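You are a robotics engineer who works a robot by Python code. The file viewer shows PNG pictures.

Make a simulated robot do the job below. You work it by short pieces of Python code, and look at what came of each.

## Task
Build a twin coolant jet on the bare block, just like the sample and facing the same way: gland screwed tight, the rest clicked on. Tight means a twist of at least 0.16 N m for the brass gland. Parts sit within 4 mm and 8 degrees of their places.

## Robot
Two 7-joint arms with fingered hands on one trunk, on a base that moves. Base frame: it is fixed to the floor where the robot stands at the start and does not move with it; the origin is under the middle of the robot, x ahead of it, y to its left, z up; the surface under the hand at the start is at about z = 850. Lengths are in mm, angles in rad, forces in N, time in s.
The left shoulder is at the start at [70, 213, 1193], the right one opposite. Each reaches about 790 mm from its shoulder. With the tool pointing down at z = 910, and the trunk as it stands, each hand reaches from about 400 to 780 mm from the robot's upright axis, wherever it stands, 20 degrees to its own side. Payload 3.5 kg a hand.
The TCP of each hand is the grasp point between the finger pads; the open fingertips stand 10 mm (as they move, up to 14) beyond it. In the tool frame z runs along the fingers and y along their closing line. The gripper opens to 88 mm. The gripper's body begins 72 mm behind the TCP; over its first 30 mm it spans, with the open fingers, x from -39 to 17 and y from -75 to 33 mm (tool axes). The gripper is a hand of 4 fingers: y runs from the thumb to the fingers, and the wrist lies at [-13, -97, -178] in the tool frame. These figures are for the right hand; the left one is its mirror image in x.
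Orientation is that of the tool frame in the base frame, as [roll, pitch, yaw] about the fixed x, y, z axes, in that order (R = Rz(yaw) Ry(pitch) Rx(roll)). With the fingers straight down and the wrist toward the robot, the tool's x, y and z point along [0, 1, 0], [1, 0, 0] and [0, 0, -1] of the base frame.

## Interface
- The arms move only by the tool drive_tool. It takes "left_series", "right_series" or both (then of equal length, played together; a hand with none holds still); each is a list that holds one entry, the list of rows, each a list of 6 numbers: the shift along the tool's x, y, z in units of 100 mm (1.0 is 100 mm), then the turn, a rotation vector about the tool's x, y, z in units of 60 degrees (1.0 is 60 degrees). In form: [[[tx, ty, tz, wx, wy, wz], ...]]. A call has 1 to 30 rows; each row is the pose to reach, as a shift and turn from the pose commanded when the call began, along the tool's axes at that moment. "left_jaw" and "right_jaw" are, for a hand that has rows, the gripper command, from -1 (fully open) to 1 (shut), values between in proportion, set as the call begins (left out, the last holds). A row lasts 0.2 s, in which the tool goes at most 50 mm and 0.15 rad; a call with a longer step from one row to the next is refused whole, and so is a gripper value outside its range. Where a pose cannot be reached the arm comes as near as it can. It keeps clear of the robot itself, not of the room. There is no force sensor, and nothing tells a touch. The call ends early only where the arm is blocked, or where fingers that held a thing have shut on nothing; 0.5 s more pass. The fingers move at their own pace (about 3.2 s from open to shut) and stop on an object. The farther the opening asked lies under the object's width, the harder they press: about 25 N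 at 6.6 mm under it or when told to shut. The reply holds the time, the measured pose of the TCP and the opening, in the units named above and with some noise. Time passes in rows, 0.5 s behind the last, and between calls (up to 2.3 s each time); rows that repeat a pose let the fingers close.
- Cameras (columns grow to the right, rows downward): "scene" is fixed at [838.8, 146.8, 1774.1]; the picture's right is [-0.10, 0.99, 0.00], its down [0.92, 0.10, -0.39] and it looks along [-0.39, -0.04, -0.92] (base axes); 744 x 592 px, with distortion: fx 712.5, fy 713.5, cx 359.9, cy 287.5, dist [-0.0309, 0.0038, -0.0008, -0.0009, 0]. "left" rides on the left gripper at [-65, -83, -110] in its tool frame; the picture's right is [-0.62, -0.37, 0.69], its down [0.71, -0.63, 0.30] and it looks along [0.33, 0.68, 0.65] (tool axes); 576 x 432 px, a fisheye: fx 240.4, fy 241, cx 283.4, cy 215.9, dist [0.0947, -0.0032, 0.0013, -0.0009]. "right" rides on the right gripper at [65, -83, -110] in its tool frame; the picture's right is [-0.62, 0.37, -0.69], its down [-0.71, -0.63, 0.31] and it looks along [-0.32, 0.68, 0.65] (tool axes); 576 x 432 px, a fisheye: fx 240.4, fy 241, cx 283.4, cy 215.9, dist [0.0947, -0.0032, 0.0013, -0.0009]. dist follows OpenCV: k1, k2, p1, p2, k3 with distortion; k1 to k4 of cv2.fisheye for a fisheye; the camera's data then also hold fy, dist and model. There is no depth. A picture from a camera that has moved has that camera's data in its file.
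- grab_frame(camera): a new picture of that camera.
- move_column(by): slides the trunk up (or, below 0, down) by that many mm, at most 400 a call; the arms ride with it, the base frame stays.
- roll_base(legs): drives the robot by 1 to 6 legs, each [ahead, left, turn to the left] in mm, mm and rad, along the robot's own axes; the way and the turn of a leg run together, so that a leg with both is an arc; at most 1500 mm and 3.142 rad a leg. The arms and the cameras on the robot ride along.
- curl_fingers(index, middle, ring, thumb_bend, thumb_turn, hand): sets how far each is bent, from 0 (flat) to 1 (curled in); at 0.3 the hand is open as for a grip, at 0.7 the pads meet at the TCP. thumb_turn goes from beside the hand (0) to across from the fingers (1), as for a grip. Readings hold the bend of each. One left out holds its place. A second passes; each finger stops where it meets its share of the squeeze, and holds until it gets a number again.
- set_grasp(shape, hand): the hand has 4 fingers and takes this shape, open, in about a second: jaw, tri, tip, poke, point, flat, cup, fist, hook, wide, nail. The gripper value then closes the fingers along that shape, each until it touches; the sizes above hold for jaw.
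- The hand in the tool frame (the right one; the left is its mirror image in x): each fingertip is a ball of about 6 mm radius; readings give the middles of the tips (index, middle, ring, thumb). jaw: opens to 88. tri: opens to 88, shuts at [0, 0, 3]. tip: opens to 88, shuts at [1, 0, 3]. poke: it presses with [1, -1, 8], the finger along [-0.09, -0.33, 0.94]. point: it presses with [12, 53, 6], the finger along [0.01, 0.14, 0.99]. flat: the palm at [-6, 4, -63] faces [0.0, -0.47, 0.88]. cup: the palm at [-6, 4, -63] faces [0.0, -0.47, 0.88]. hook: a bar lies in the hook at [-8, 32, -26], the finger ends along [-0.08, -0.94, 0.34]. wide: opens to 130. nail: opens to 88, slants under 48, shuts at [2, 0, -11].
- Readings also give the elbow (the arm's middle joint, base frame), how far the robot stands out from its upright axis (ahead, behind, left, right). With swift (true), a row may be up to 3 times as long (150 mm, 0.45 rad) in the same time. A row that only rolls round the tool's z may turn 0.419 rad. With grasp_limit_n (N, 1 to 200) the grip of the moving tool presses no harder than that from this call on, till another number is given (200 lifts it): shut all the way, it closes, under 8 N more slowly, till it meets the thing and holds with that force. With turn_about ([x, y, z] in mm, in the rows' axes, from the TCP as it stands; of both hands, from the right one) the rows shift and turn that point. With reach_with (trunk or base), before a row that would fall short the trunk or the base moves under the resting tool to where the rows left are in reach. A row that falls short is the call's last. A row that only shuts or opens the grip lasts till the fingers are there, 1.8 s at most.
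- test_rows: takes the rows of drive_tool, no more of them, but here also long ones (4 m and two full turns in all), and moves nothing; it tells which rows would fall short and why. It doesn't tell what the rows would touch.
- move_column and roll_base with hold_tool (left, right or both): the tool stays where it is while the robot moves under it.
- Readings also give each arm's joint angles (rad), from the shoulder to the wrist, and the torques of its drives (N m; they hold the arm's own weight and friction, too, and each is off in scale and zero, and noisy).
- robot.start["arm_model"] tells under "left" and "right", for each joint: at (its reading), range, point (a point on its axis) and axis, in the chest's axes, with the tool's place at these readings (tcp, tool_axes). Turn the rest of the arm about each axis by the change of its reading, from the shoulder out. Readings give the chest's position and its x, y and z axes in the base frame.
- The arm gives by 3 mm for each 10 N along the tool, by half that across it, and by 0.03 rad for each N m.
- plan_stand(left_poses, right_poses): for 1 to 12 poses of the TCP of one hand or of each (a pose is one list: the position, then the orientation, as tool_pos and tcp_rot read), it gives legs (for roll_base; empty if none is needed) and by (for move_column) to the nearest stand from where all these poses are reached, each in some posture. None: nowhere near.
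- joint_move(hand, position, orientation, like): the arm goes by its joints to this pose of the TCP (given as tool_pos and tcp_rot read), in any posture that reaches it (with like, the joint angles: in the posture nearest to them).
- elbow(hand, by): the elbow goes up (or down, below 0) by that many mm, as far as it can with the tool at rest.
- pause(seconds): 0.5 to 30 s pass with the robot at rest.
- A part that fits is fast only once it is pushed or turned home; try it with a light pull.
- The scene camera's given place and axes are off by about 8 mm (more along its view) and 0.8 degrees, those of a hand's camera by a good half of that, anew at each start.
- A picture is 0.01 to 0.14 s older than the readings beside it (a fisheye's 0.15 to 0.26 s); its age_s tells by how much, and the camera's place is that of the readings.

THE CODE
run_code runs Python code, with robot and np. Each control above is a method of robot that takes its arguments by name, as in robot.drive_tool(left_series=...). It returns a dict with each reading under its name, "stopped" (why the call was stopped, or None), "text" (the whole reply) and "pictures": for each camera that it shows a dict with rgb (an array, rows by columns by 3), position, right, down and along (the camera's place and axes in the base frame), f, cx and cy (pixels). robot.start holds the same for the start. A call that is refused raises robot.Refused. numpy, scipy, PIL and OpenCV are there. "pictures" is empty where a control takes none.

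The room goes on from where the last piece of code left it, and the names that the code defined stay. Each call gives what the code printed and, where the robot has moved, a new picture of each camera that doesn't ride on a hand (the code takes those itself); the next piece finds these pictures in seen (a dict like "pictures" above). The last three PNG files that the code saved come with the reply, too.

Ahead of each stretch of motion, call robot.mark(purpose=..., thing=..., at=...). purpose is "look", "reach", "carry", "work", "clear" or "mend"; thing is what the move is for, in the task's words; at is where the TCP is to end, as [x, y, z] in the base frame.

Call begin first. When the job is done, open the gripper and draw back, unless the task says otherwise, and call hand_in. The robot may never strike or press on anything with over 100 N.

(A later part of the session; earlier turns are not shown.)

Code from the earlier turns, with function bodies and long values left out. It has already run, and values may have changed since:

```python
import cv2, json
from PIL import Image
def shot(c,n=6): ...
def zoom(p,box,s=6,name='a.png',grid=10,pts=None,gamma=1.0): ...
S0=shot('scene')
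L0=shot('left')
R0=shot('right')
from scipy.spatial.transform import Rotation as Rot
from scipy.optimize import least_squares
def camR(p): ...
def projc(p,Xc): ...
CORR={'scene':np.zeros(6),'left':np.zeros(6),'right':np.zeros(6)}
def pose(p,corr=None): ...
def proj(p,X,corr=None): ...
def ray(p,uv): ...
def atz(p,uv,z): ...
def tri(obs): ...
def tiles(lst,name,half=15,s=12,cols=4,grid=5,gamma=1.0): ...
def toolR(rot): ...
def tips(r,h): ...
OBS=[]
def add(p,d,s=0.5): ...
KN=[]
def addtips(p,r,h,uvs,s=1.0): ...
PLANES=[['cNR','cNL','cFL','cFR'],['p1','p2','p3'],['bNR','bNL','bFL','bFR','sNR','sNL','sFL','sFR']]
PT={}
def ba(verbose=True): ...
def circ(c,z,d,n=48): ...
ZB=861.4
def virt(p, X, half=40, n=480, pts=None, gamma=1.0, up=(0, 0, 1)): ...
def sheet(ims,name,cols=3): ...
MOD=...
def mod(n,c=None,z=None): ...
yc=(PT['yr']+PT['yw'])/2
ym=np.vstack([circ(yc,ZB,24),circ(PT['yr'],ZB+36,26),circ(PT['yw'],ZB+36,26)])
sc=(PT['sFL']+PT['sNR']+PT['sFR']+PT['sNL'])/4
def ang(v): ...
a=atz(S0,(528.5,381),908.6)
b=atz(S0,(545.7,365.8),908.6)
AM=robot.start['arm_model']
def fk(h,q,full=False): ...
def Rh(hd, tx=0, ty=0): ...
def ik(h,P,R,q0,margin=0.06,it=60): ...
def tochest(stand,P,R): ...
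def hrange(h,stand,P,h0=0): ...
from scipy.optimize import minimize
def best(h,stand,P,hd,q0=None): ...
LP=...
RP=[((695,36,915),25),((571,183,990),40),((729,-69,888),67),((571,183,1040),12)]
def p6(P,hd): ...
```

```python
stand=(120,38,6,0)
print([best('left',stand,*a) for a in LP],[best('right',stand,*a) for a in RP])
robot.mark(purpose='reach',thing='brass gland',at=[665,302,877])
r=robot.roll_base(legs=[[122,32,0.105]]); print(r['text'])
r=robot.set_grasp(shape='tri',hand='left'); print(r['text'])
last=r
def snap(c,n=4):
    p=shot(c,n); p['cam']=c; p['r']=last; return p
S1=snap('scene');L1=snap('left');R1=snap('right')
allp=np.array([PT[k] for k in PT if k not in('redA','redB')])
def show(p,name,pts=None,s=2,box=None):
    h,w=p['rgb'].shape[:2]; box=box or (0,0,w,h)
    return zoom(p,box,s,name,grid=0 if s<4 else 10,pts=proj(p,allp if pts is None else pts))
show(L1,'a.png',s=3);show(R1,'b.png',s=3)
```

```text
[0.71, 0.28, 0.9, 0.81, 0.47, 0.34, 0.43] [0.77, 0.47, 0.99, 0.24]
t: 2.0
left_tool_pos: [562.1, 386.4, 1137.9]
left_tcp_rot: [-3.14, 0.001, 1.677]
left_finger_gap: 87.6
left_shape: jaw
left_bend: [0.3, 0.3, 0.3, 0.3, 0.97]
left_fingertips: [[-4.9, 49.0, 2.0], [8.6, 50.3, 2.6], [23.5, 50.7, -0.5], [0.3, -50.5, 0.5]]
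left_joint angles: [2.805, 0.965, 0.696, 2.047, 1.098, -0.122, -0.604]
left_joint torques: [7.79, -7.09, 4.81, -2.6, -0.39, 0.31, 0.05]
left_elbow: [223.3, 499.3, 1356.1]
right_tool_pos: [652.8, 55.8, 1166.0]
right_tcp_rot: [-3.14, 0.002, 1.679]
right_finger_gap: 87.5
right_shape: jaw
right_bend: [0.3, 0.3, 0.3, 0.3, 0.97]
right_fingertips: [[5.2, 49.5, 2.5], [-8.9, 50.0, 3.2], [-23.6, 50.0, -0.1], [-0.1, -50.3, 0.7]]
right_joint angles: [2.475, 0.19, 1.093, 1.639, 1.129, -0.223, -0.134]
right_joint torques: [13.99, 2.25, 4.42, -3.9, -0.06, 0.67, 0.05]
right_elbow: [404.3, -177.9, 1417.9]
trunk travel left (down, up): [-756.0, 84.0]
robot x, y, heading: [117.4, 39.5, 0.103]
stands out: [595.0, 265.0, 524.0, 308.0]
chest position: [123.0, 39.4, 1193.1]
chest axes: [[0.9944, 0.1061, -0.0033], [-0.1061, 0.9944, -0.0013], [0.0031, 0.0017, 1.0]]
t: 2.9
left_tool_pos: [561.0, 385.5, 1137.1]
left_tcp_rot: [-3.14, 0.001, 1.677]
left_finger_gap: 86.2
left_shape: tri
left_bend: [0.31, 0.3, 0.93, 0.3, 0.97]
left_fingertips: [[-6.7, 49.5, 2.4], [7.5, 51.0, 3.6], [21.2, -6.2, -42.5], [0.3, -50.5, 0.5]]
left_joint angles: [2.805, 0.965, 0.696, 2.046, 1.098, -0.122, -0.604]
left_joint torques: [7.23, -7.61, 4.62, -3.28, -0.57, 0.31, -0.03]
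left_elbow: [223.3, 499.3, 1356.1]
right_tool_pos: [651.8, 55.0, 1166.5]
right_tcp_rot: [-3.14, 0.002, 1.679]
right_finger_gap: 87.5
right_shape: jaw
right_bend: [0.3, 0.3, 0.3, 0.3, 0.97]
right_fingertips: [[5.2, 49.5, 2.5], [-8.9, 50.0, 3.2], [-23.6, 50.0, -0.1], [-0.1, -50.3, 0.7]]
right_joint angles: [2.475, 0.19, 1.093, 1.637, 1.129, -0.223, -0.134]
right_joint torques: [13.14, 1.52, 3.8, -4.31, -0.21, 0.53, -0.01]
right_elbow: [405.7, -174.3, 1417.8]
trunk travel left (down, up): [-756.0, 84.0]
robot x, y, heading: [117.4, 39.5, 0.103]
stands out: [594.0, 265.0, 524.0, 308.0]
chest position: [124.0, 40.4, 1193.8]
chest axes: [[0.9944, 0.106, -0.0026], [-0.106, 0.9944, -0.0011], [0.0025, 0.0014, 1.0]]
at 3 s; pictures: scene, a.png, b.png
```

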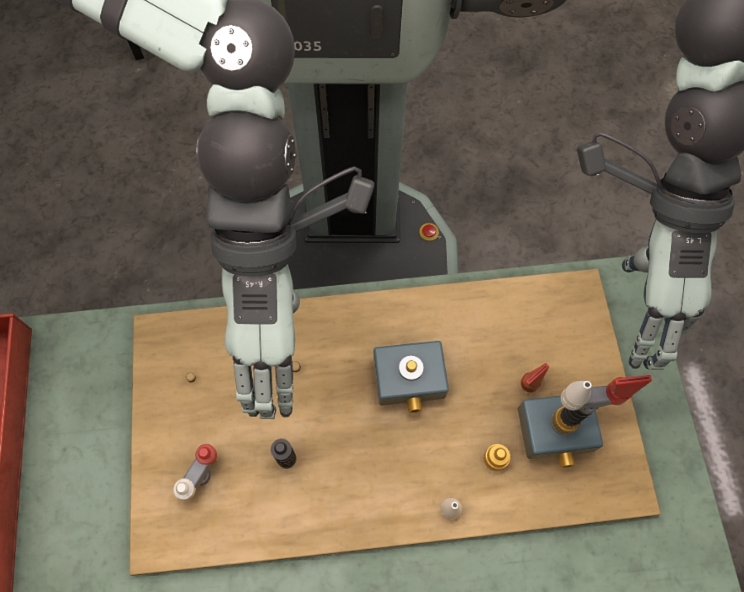

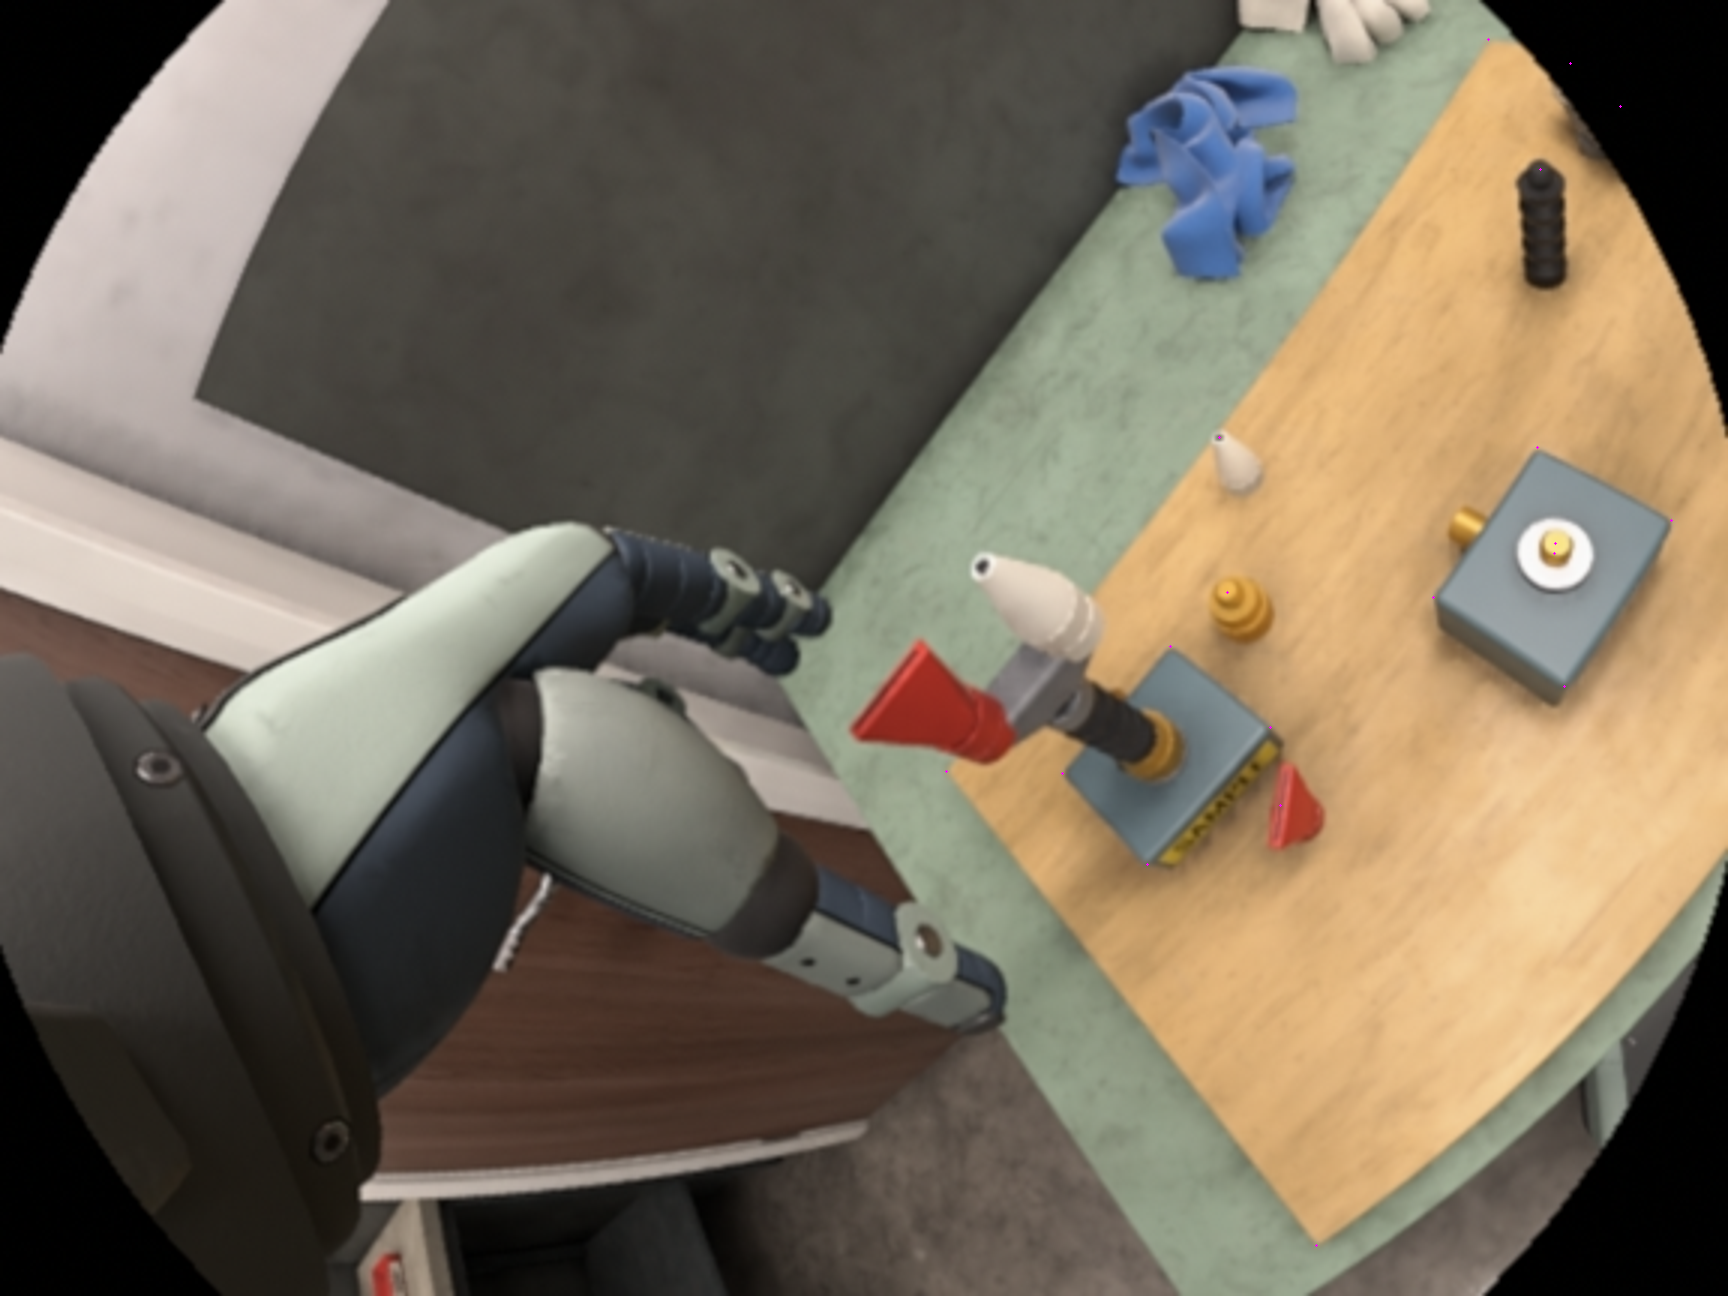

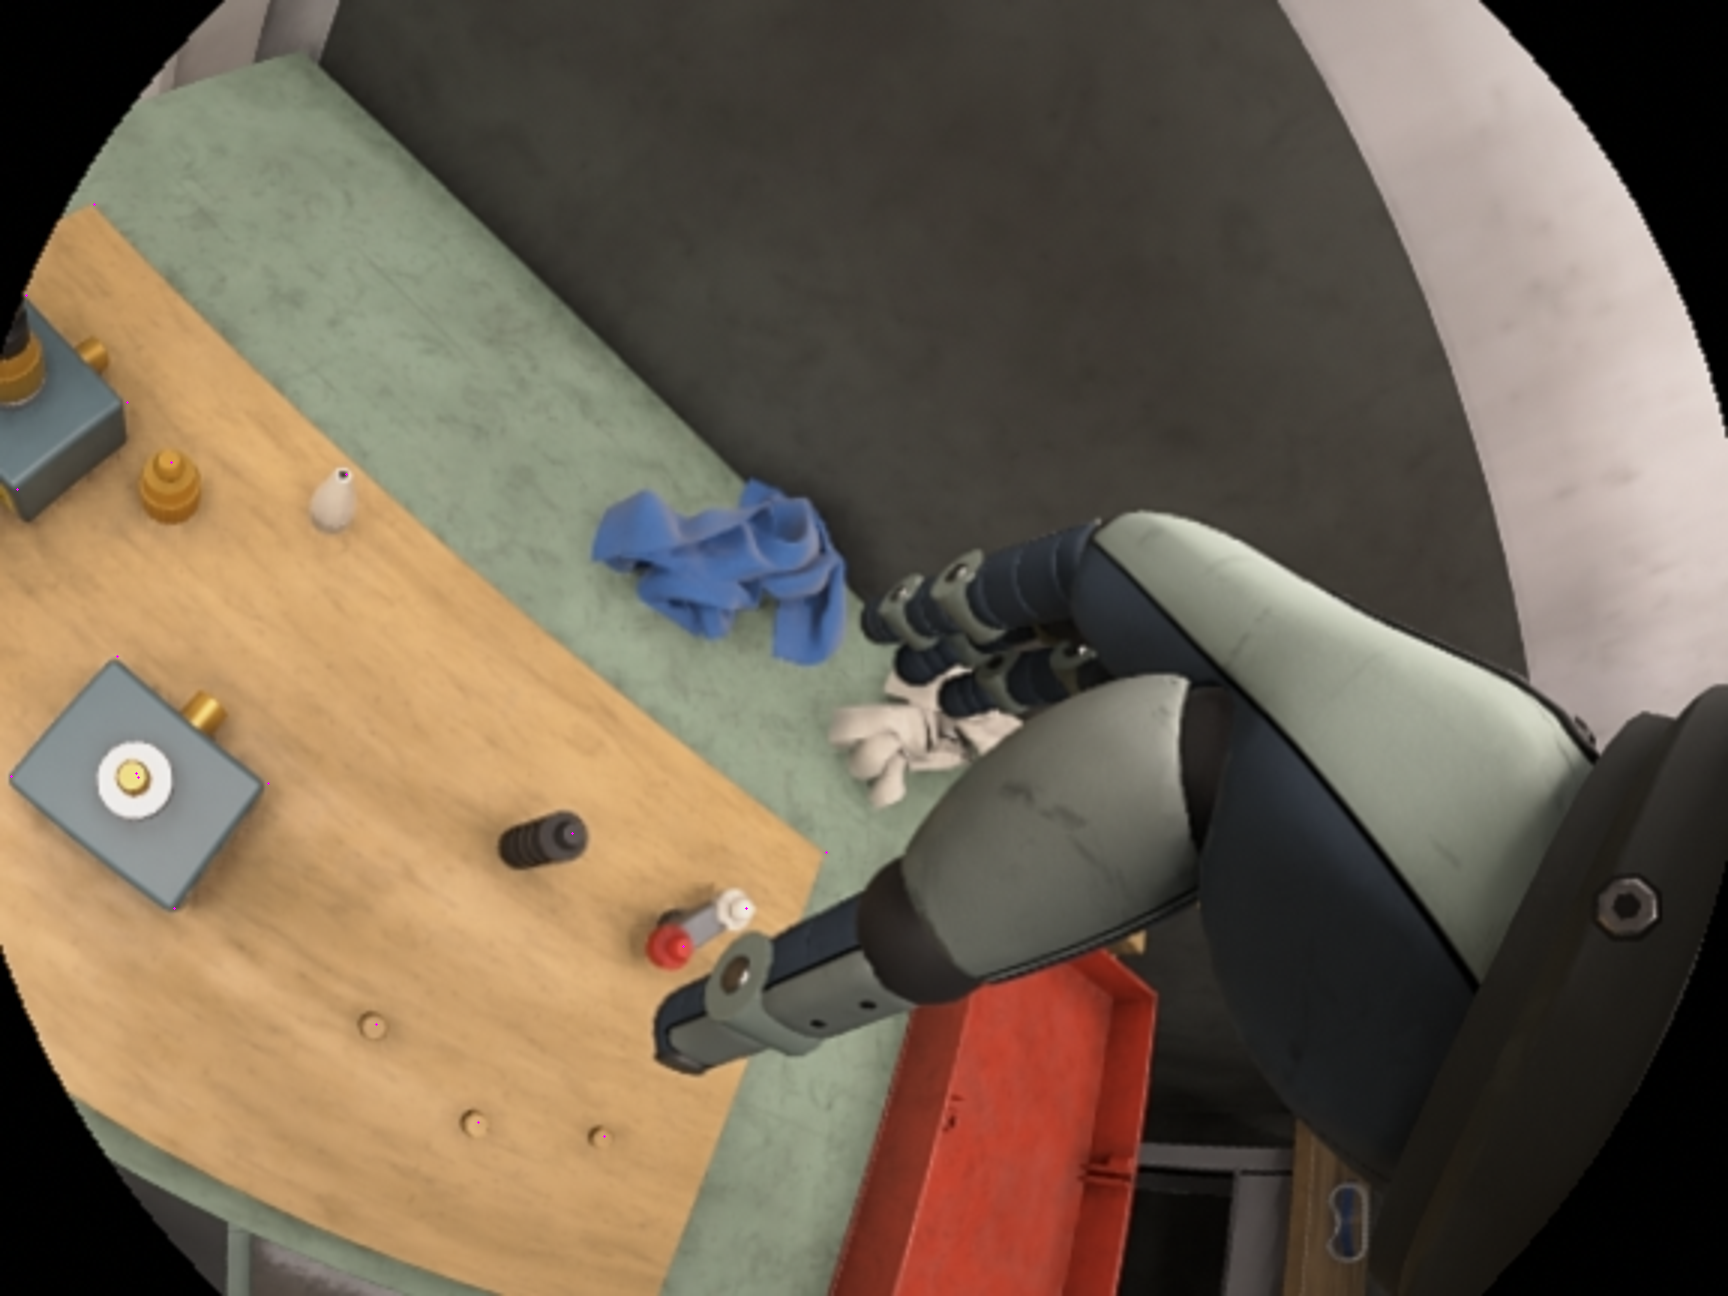

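```python
for i in range(3):
    p=robot.grab_frame(camera='left')['pictures']['left']; print(p['position'],p['along'])
def feat(p,names,name,half=12,s=14,cols=5,gamma=0.8):
    tiles([(p,np.clip(proj(p,PT[n])[0],half,[p['rgb'].shape[1]-half,p['rgb'].shape[0]-half]),proj(p,PT[n])) for n in names],name,half,s,cols,gamma=gamma)
    print({n:tuple(proj(p,PT[n])[0].round(1).tolist()) for n in names})
PT['sw']=atz(S0,(586.8,384.2),1087.5); PT['sr']=atz(S0,(633.1,379.05),1087.5)
feat(L1,['stud','gl','wh','hose','redtip','sw','sr','cNL','cFL','cFR'],'a.png')
feat(R1,['stud','gl','wh','hose','yr','yw','p1','p2','p3','cFR','cFL'],'b.png')
sheet([virt(L1,(620,377,1000),90,900,gamma=.7),virt(S1,tips(last,'left')[0]+[-30,0,30],90,900,pts=tips(last,'left'),gamma=.7,up=(-1,0,0))],'c.png',2)
```

```text
[ 485.6  312.8 1247.1] [ 0.643  0.395 -0.656]
[ 485.6  312.8 1247.1] [ 0.643  0.395 -0.656]
[ 485.6  312.8 1247.1] [ 0.643  0.395 -0.656]
{'stud': (518.0, 180.4), 'gl': (408.6, 196.8), 'wh': (405.8, 145.0), 'hose': (512.7, 55.8), 'redtip': (426.1, 267.8), 'sw': (327.5, 188.5), 'sr': (295.4, 230.0), 'cNL': (438.0, 414.5), 'cFL': (315.0, 256.6), 'cFR': (495.6, 12.4)}
{'stud': (44.7, 257.1), 'gl': (56.6, 153.4), 'wh': (114.7, 157.5), 'hose': (190.3, 277.1), 'yr': (227.1, 314.9), 'yw': (248.2, 302.1), 'p1': (124.8, 340.8), 'p2': (158.7, 373.5), 'p3': (200.7, 378.2), 'cFR': (274.7, 283.4), 'cFL': (31.0, 67.7)}
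at 3 s; pictures: a.png, b.png, c.png
```

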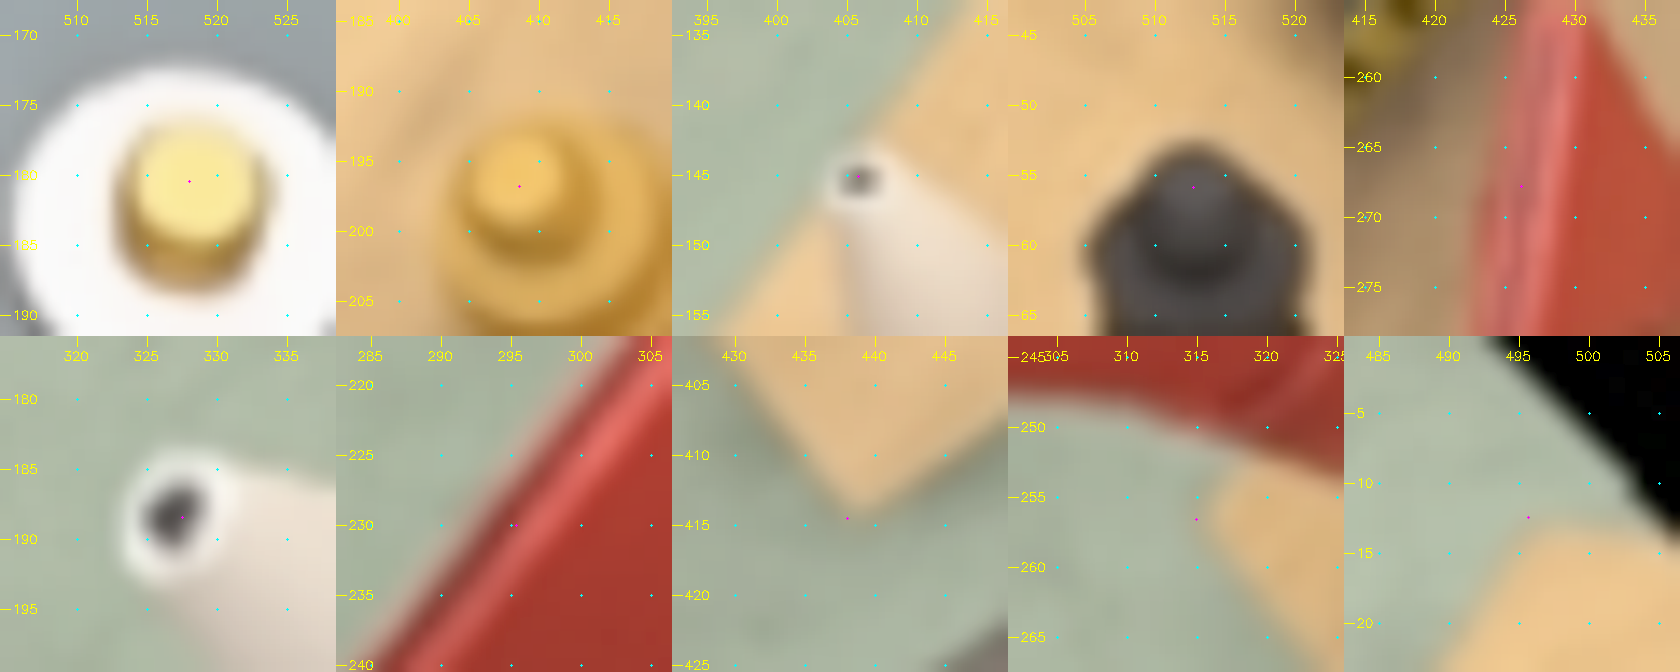

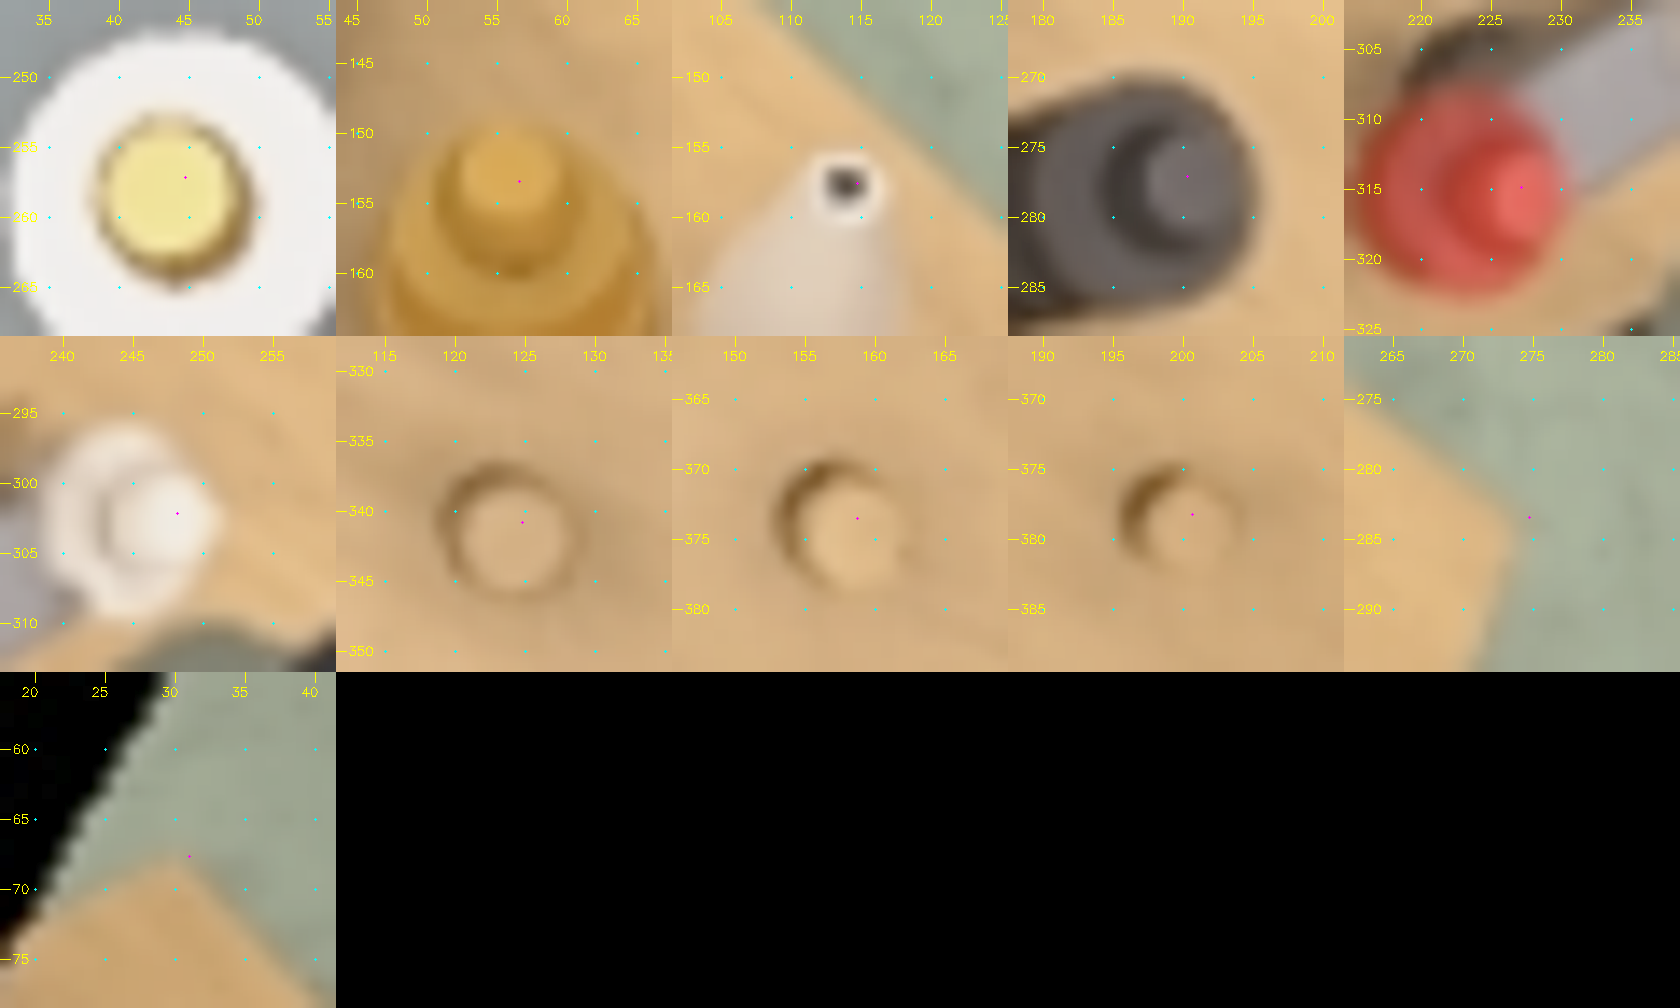

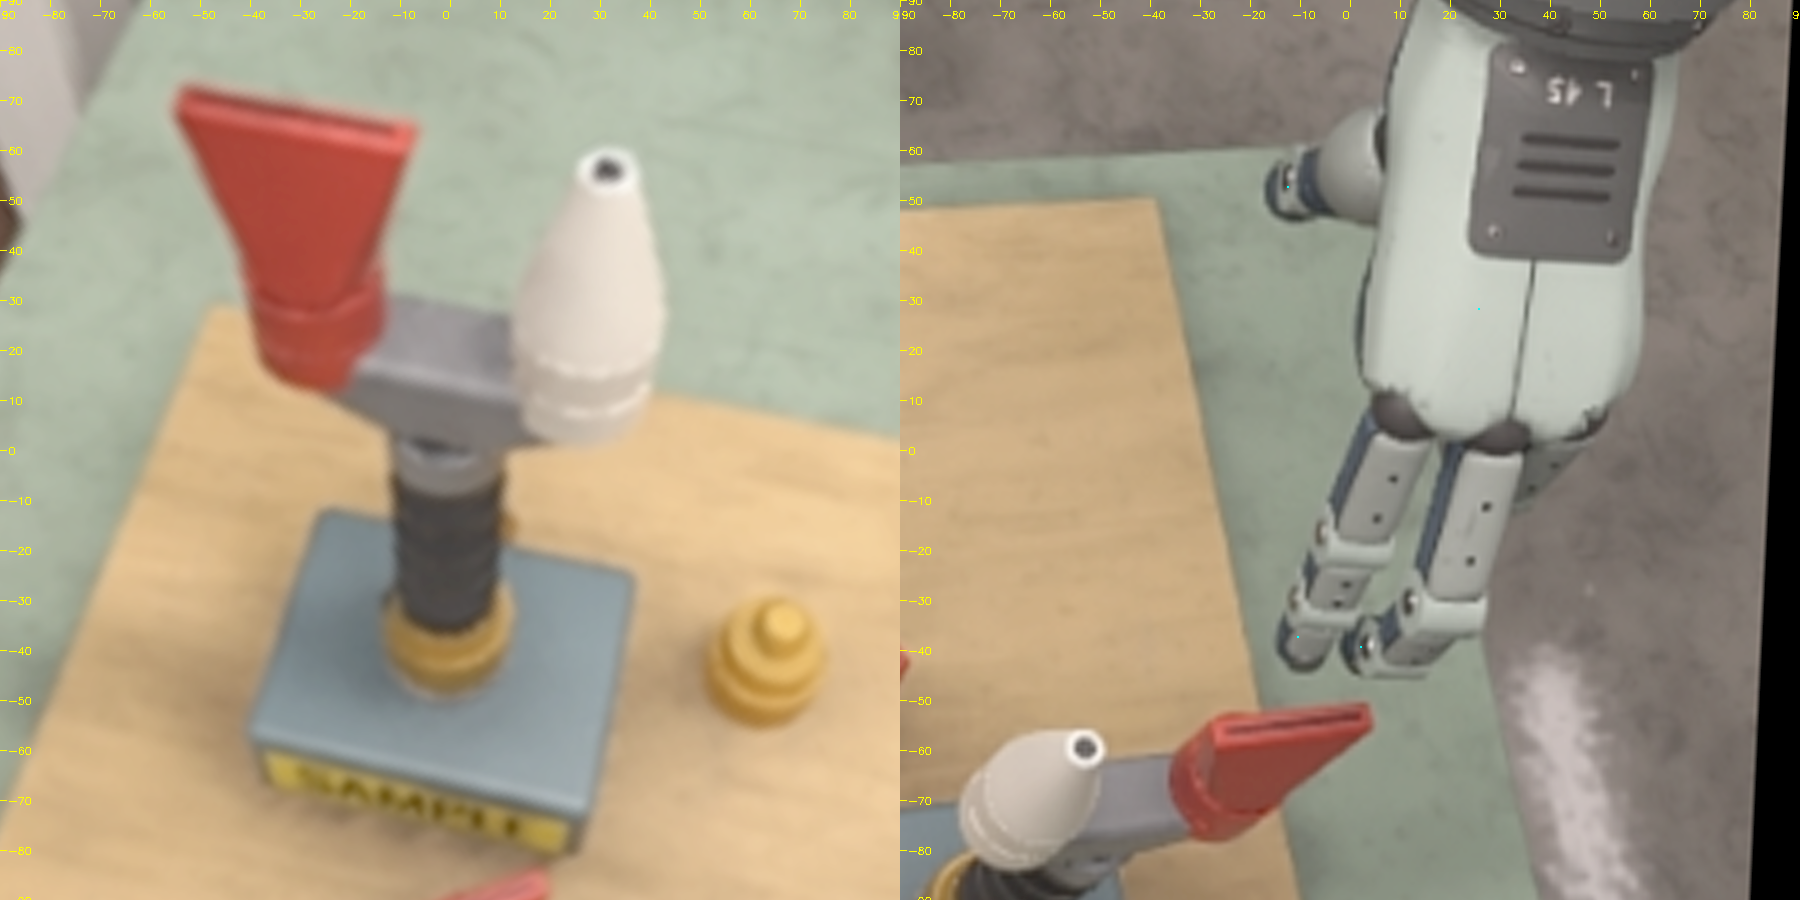

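```python
add(S0,dict(sw=(586.8,384.2)))
add(L1,dict(stud=(518.4,180.4),gl=(408.3,196.1),wh=(405.8,145.3),hose=(512.8,55.9),sw=(327,188.3),cNL=(439,414.5),cFL=(315,256.4),cFR=(495.7,13)))
add(R1,dict(stud=(43.3,258.3),gl=(55.9,152.4),wh=(113.8,157.7),hose=(190.8,277.4),yr=(227.6,315.5),yw=(248.2,302.4),p1=(124.2,341.9),p2=(158.5,374.7),p3=(200.3,379),cFR=(274.2,284.2),cFL=(30.3,67)))
PT.pop('redA',0);PT.pop('redB',0)
def pose(p,corr=None):
    c=(corr or CORR)[p['cam']]+((corr or {}).get(id(p),p.get('d',0))); 
    if 'R' not in p: p['R']=camR(p)
    R=p['R']
    return p['position']+R@c[:3], R@cv2.Rodrigues(c[3:])[0]
U6=np.array([1,1,1,.001,.001,.001])
def ba(verbose=True):
    names=sorted({o[1] for o in OBS}); ix={n:i for i,n in enumerate(names)}
    for n in names:
        if n not in PT:
            ob=[(o[0],o[2]) for o in OBS if o[1]==n]; PT[n]=tri(ob)[0]
    cams=['scene','left','right']
    pics=list({id(o[0]):o[0] for o in OBS}.values()); hp=[p for p in pics if p['cam']!='scene']; k=18+6*len(hp)
    G=[(p,[ix[o[1]] for o in OBS if o[0] is p],np.array([o[2] for o in OBS if o[0] is p]),np.array([[o[3]] for o in OBS if o[0] is p])) for p in pics]
    def f(x):
        C={c:x[6*i:6*i+6]*U6 for i,c in enumerate(cams)}; X=x[k:].reshape(-1,3)
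        r=[(proj(p,Y,{**C,id(p):0})[0]-uv)/s for p,Y,uv,s in KN]
        for i,p in enumerate(hp): C[id(p)]=x[18+6*i:24+6*i]*U6
        r+=[((proj(p,X[ii],C)-uv)/s).ravel() for p,ii,uv,s in G]
        r+=[x[0:6]/[6,6,10,10,10,10],x[6:12]/[3,3,5,6,6,6],x[12:18]/[3,3,5,6,6,6],(x[18:k].reshape(-1,6)/[.5,.5,.5,1,1,1]).ravel()]
        for pl in PLANES:
            z=np.array([X[ix[n]][2] for n in pl]); r.append((z-z.mean())/0.3)
        return np.concatenate(r)
    x0=np.r_[np.concatenate([CORR[c]/U6 for c in cams]+[p.get('d',np.zeros(6))/U6 for p in hp]),np.ravel([PT[n] for n in names])]
    s=least_squares(f,x0,loss='soft_l1',f_scale=1.5,max_nfev=25)
    cov=np.sqrt(np.diag(np.linalg.pinv(s.jac.T@s.jac)))
    for i,c in enumerate(cams): CORR[c]=s.x[6*i:6*i+6]*U6; print(c,s.x[6*i:6*i+6],cov[6*i:6*i+6].round(1))
    for i,p in enumerate(hp): p['d']=s.x[18+6*i:24+6*i]*U6
    print('last picture shift',hp[-1]['d']/U6)
    for i,n in enumerate(names):
        PT[n]=s.x[k+3*i:k+3+3*i]
        if verbose is True or n in verbose: print(n,PT[n].round(1),cov[k+3*i:k+3+3*i].round(1),[tuple((proj(o[0],PT[n])[0]-o[2]).round(1).tolist()) for o in OBS if o[1]==n])
ba(['stud','wash','gl','wh','hose','yr','yw','redtip','sw','cFL','sFR','sNR'])
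from scipy.interpolate import CubicSpline, PchipInterpolator
CMD={'left':np.array([561.5,386,1137.5,6.08,0,0]),'right':np.array([652.3,55.4,1166.2,6.15,0,0])} # x y z heading tiltx tilty
def mkrows(h,W):
    c=CMD[h];R0=Rh(*c[3:])
    return [[*map(float,R0.T@(w[:3]-c[:3])/100),*map(float,Rot.from_matrix(R0.T@Rh(*w[3:])).as_rotvec()/(np.pi/3))] for w in W]
def full(w): return np.r_[np.array(w,float),np.zeros(6-len(w))]
def path(h,way,v=30,wd=7.5,n=None):
    K=np.array([CMD[h]]+[full(w) for w in way]); d=np.diff(K,axis=0)
    seg=np.maximum(np.maximum(np.linalg.norm(d[:,:3],axis=1)/v,np.linalg.norm(d[:,3:],axis=1)/wd),1e-3); s=np.r_[0,np.cumsum(seg)]
    f=PchipInterpolator(s,K); N=n or max(1,int(np.ceil(s[-1])))
    while True:
        w=np.ones(N)
        if N>=4: w[0]=w[-1]=0.45
        if N>=8: w[-1]=0.3;w[-2]=0.7
        W=f(np.cumsum(w)/w.sum()*s[-1]); dd=np.diff(np.vstack([K[0],W]),axis=0)
        if n or (np.linalg.norm(dd[:,:3],axis=1).max()<=min(49,v*1.2) and np.linalg.norm(dd[:,3:],axis=1).max()<=wd*1.1): return W
        N+=1
LOG=[]
def meas(r,h):
    R=toolR(r[h+'_tcp_rot']); hd=ang(R[:,1]); t=np.degrees(Rot.from_matrix(Rh(hd).T@R).as_rotvec())
    return np.r_[r[h+'_tool_pos'],hd,t[:2]]
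def rep(r,h):
    m=meas(r,h); LOG.append((h,CMD[h].copy(),{k:v for k,v in r.items() if k!='pictures'}))
    print(h,'t',r['t'],'stop',r['stopped'],'pos',m.round(2),'err',(m-CMD[h]).round(2),'gap',r[h+'_finger_gap'],'\n   tq',r[h+'_joint torques'],'q',r[h+'_joint angles'],'\n   tips',r[h+'_fingertips'],'chest z',r['chest position'][2])
    extra=[l for l in r['text'].split('\n') if l.split(':')[0] not in r]
    if extra: print(extra)
def drive(Ws,gaps={},**kw):
    global last
    a={}
    for h,W in Ws.items():
        a[h+'_series']=[mkrows(h,[full(w) for w in W])]
        if gaps.get(h) is not None: a[h+'_jaw']=float(np.clip(1-gaps[h]/44,-1,1))
    last=robot.drive_tool(**a,**kw)
    for h,W in Ws.items(): CMD[h]=full(W[-1]); rep(last,h)
    return last
def go(h,way,gap=None,v=30,wd=7.5,hold=0,**kw):
    W=list(path(h,way,v,wd)); W+=[W[-1]]*hold
    return drive({h:W},{h:gap},**kw)
def test(h,way,v=30,wd=7.5):
    W=path(h,way,v,wd); print(len(W),robot.test_rows(**{h+'_series':[mkrows(h,W)]})['text'])
g=PT['gl']
way=[(600,300,1120,14),(650,288,1040,22),(g[0],g[1]-1,925,23)]
print(path('left',way).round(1))
test('left',way+[(g[0],g[1],880,23)])
test('left',way+[(571,183,950,40),(571,183,925,40),(571,183,925,-130)],v=80,wd=15)
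```

```text
scene [ 3.137 -1.324 -8.907  6.405 -6.409 -6.923] [2.4 3.  1.5 4.1 3.1 1.9]
left [ 1.55  -0.238 -0.65  -6.008  5.238 -8.764] [0.6 0.7 0.9 3.  3.  2.1]
right [ 1.018  0.496 10.304 -0.732 -0.71   5.616] [0.7 0.7 1.  3.1 3.  2.2]
last picture shift [-0.109 -0.103  0.317  0.097  0.372 -0.031]
cFL [712.3 509.3 862.6] [1.4 1.5 1.9] [(-0.1, 0.3), (0.0, 0.4), (0.0, 0.1), (-0.0, 0.2)]
gl [665.6 301.1 900.7] [1.  0.8 1.7] [(-0.3, 0.2), (-0.7, -0.1), (-0.1, -0.5), (0.2, 0.4), (-0.0, 0.5)]
hose [695.   35.8 939. ] [1.  0.8 1.4] [(0.1, -0.0), (-0.1, 0.2), (1.0, 0.1), (-0.1, -0.1), (-0.6, 0.2)]
redtip [561.9 342.4 909.2] [1.  1.  1.9] [(-0.1, 0.0), (-0.1, 0.1)]
sFR [662.  341.2 901. ] [1.4 1.3 1.6] [(0.1, -0.1), (-0.2, -0.1), (0.1, 0.2)]
sNR [595.9 326.1 901.1] [1.4 1.2 1.6] [(-0.4, 0.7), (-0.1, 0.4), (-0.6, 0.3)]
stud [570.8 181.8 917.6] [0.9 0.6 1.5] [(-0.1, -0.1), (0.3, -0.1), (-0.3, 0.0), (-0.0, 0.0), (0.2, -0.5)]
sw [ 624.8  353.3 1088.2] [0.7 0.7 1.1] [(0.2, 0.0), (0.1, -0.1)]
wash [570.8 181.8 907.9] [0.9 0.7 1.6] [(-0.1, 0.1), (0.3, 0.0), (-0.1, -0.3)]
wh [734.2 248.  909. ] [1.1 0.8 1.6] [(0.1, -0.0), (0.2, -0.0), (-0.2, 0.0), (0.1, -0.1), (0.2, -0.2)]
yr [706.6 -59.9 908.8] [1.2 1.  1.7] [(0.3, 0.1), (-0.0, -0.2), (0.6, 0.4), (-0.3, -0.0)]
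yw [751.1 -78.3 909.5] [1.3 1.1 1.8] [(0.2, 0.1), (0.1, 0.1), (0.4, -0.0), (-0.0, 0.2)]
[[ 566.1  369.2 1137.1    7.2    0.     0. ]
 [ 577.3  335.5 1133.3    9.6    0.     0. ]
 [ 589.5  310.5 1126.7   12.     0.     0. ]
 [ 602.8  298.8 1117.9   14.5    0.     0. ]
 [ 620.   293.2 1098.5   17.5    0.     0. ]
 [ 637.8  289.4 1070.2   20.4    0.     0. ]
 [ 649.8  288.  1041.    22.     0.     0. ]
 [ 655.9  288.6 1013.8   22.4    0.     0. ]
 [ 660.9  290.7  985.4   22.7    0.     0. ]
 [ 664.3  294.4  955.8   22.9    0.     0. ]
 [ 665.5  298.2  934.4   23.     0.     0. ]
 [ 665.6  300.1  925.    23.     0.     0. ]]
14 every row is in reach
left fingertips at the last pose, as now bent (base frame): [[712.0, 314.0, 878.0], [708.0, 327.0, 877.0], [651.0, 318.0, 923.0], [618.0, 281.0, 879.0]]
Traceback (most recent call last):
  File "code12", line 83, in <module>
    test('left',way+[(571,183,950,40),(571,183,925,40),(571,183,925,-130)],v=80,wd=15)
    ~~~~^^^^^^^^^^^^^^^^^^^^^^^^^^^^^^^^^^^^^^^^^^^^^^^^^^^^^^^^^^^^^^^^^^^^^^^^^^^^^^
  File "code12", line 78, in test
    W=path(h,way,v,wd); print(len(W),robot.test_rows(**{h+'_series':[mkrows(h,W)]})['text'])
                                     ~~~~~~~~~~~~~~~^^^^^^^^^^^^^^^^^^^^^^^^^^^^^^^
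Refused: the rows must be a list of 1 to 30 entries
at 3 s; pictures: scene
```

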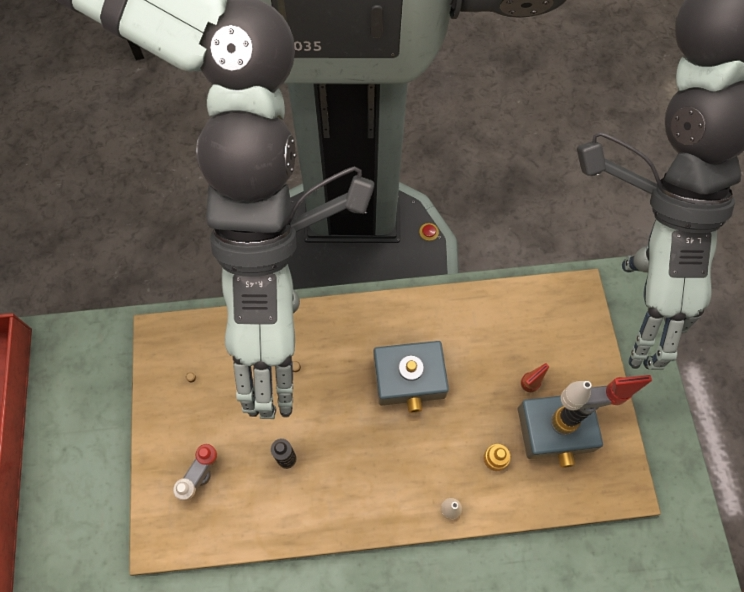

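```python
def testw(h,W): print(robot.test_rows(**{h+'_series':[mkrows(h,[full(w) for w in W])]})['text'])
way=[(600,290,1122,14),(652,284,1040,22),(g[0],g[1]-1,922,23)]
testw('left',way+[(571,183,950,40)]+[(571,183,925,a) for a in range(50,-171,-20)])
robot.mark(purpose='reach',thing='brass gland',at=[665.6,301,881])
go('left',way,gap=52)
L2=snap('left');R2=snap('right');S2=snap('scene')
ZB=862.6
MOD['gl']=[(0,32),(19,32),(29,24),(38,10)]
show(L2,'a.png',s=3)
sheet([virt(L2,[*g[:2],895],50,800,pts=np.vstack([mod('gl'),tips(last,'left')]),gamma=.7),virt(R2,[*g[:2],950],110,800,pts=tips(last,'left'),gamma=.7)],'b.png',2)
```

```text
every row is in reach
left fingertips at the last pose, as now bent (base frame): [[520.0, 181.0, 923.0], [522.0, 167.0, 922.0], [579.0, 163.0, 968.0], [619.0, 191.0, 924.0]]
left t 6.7 stop None pos [664.5  301.1  922.7   22.76   0.21  -0.06] err [-1.1   0.96  0.7  -0.24  0.21 -0.06] gap 52.3 
   tq [13.73, -0.47, 3.63, -2.09, 0.02, 0.4, 0.06] q [2.054, 0.415, 0.688, 1.752, 0.827, 0.325, -0.023] 
   tips [[-7.0, 32.2, 3.7], [6.8, 32.6, 3.1], [21.1, -6.1, -46.6], [-0.2, -31.7, 3.6]] chest z 1193.4
at 7 s; pictures: scene, a.png, b.png
```

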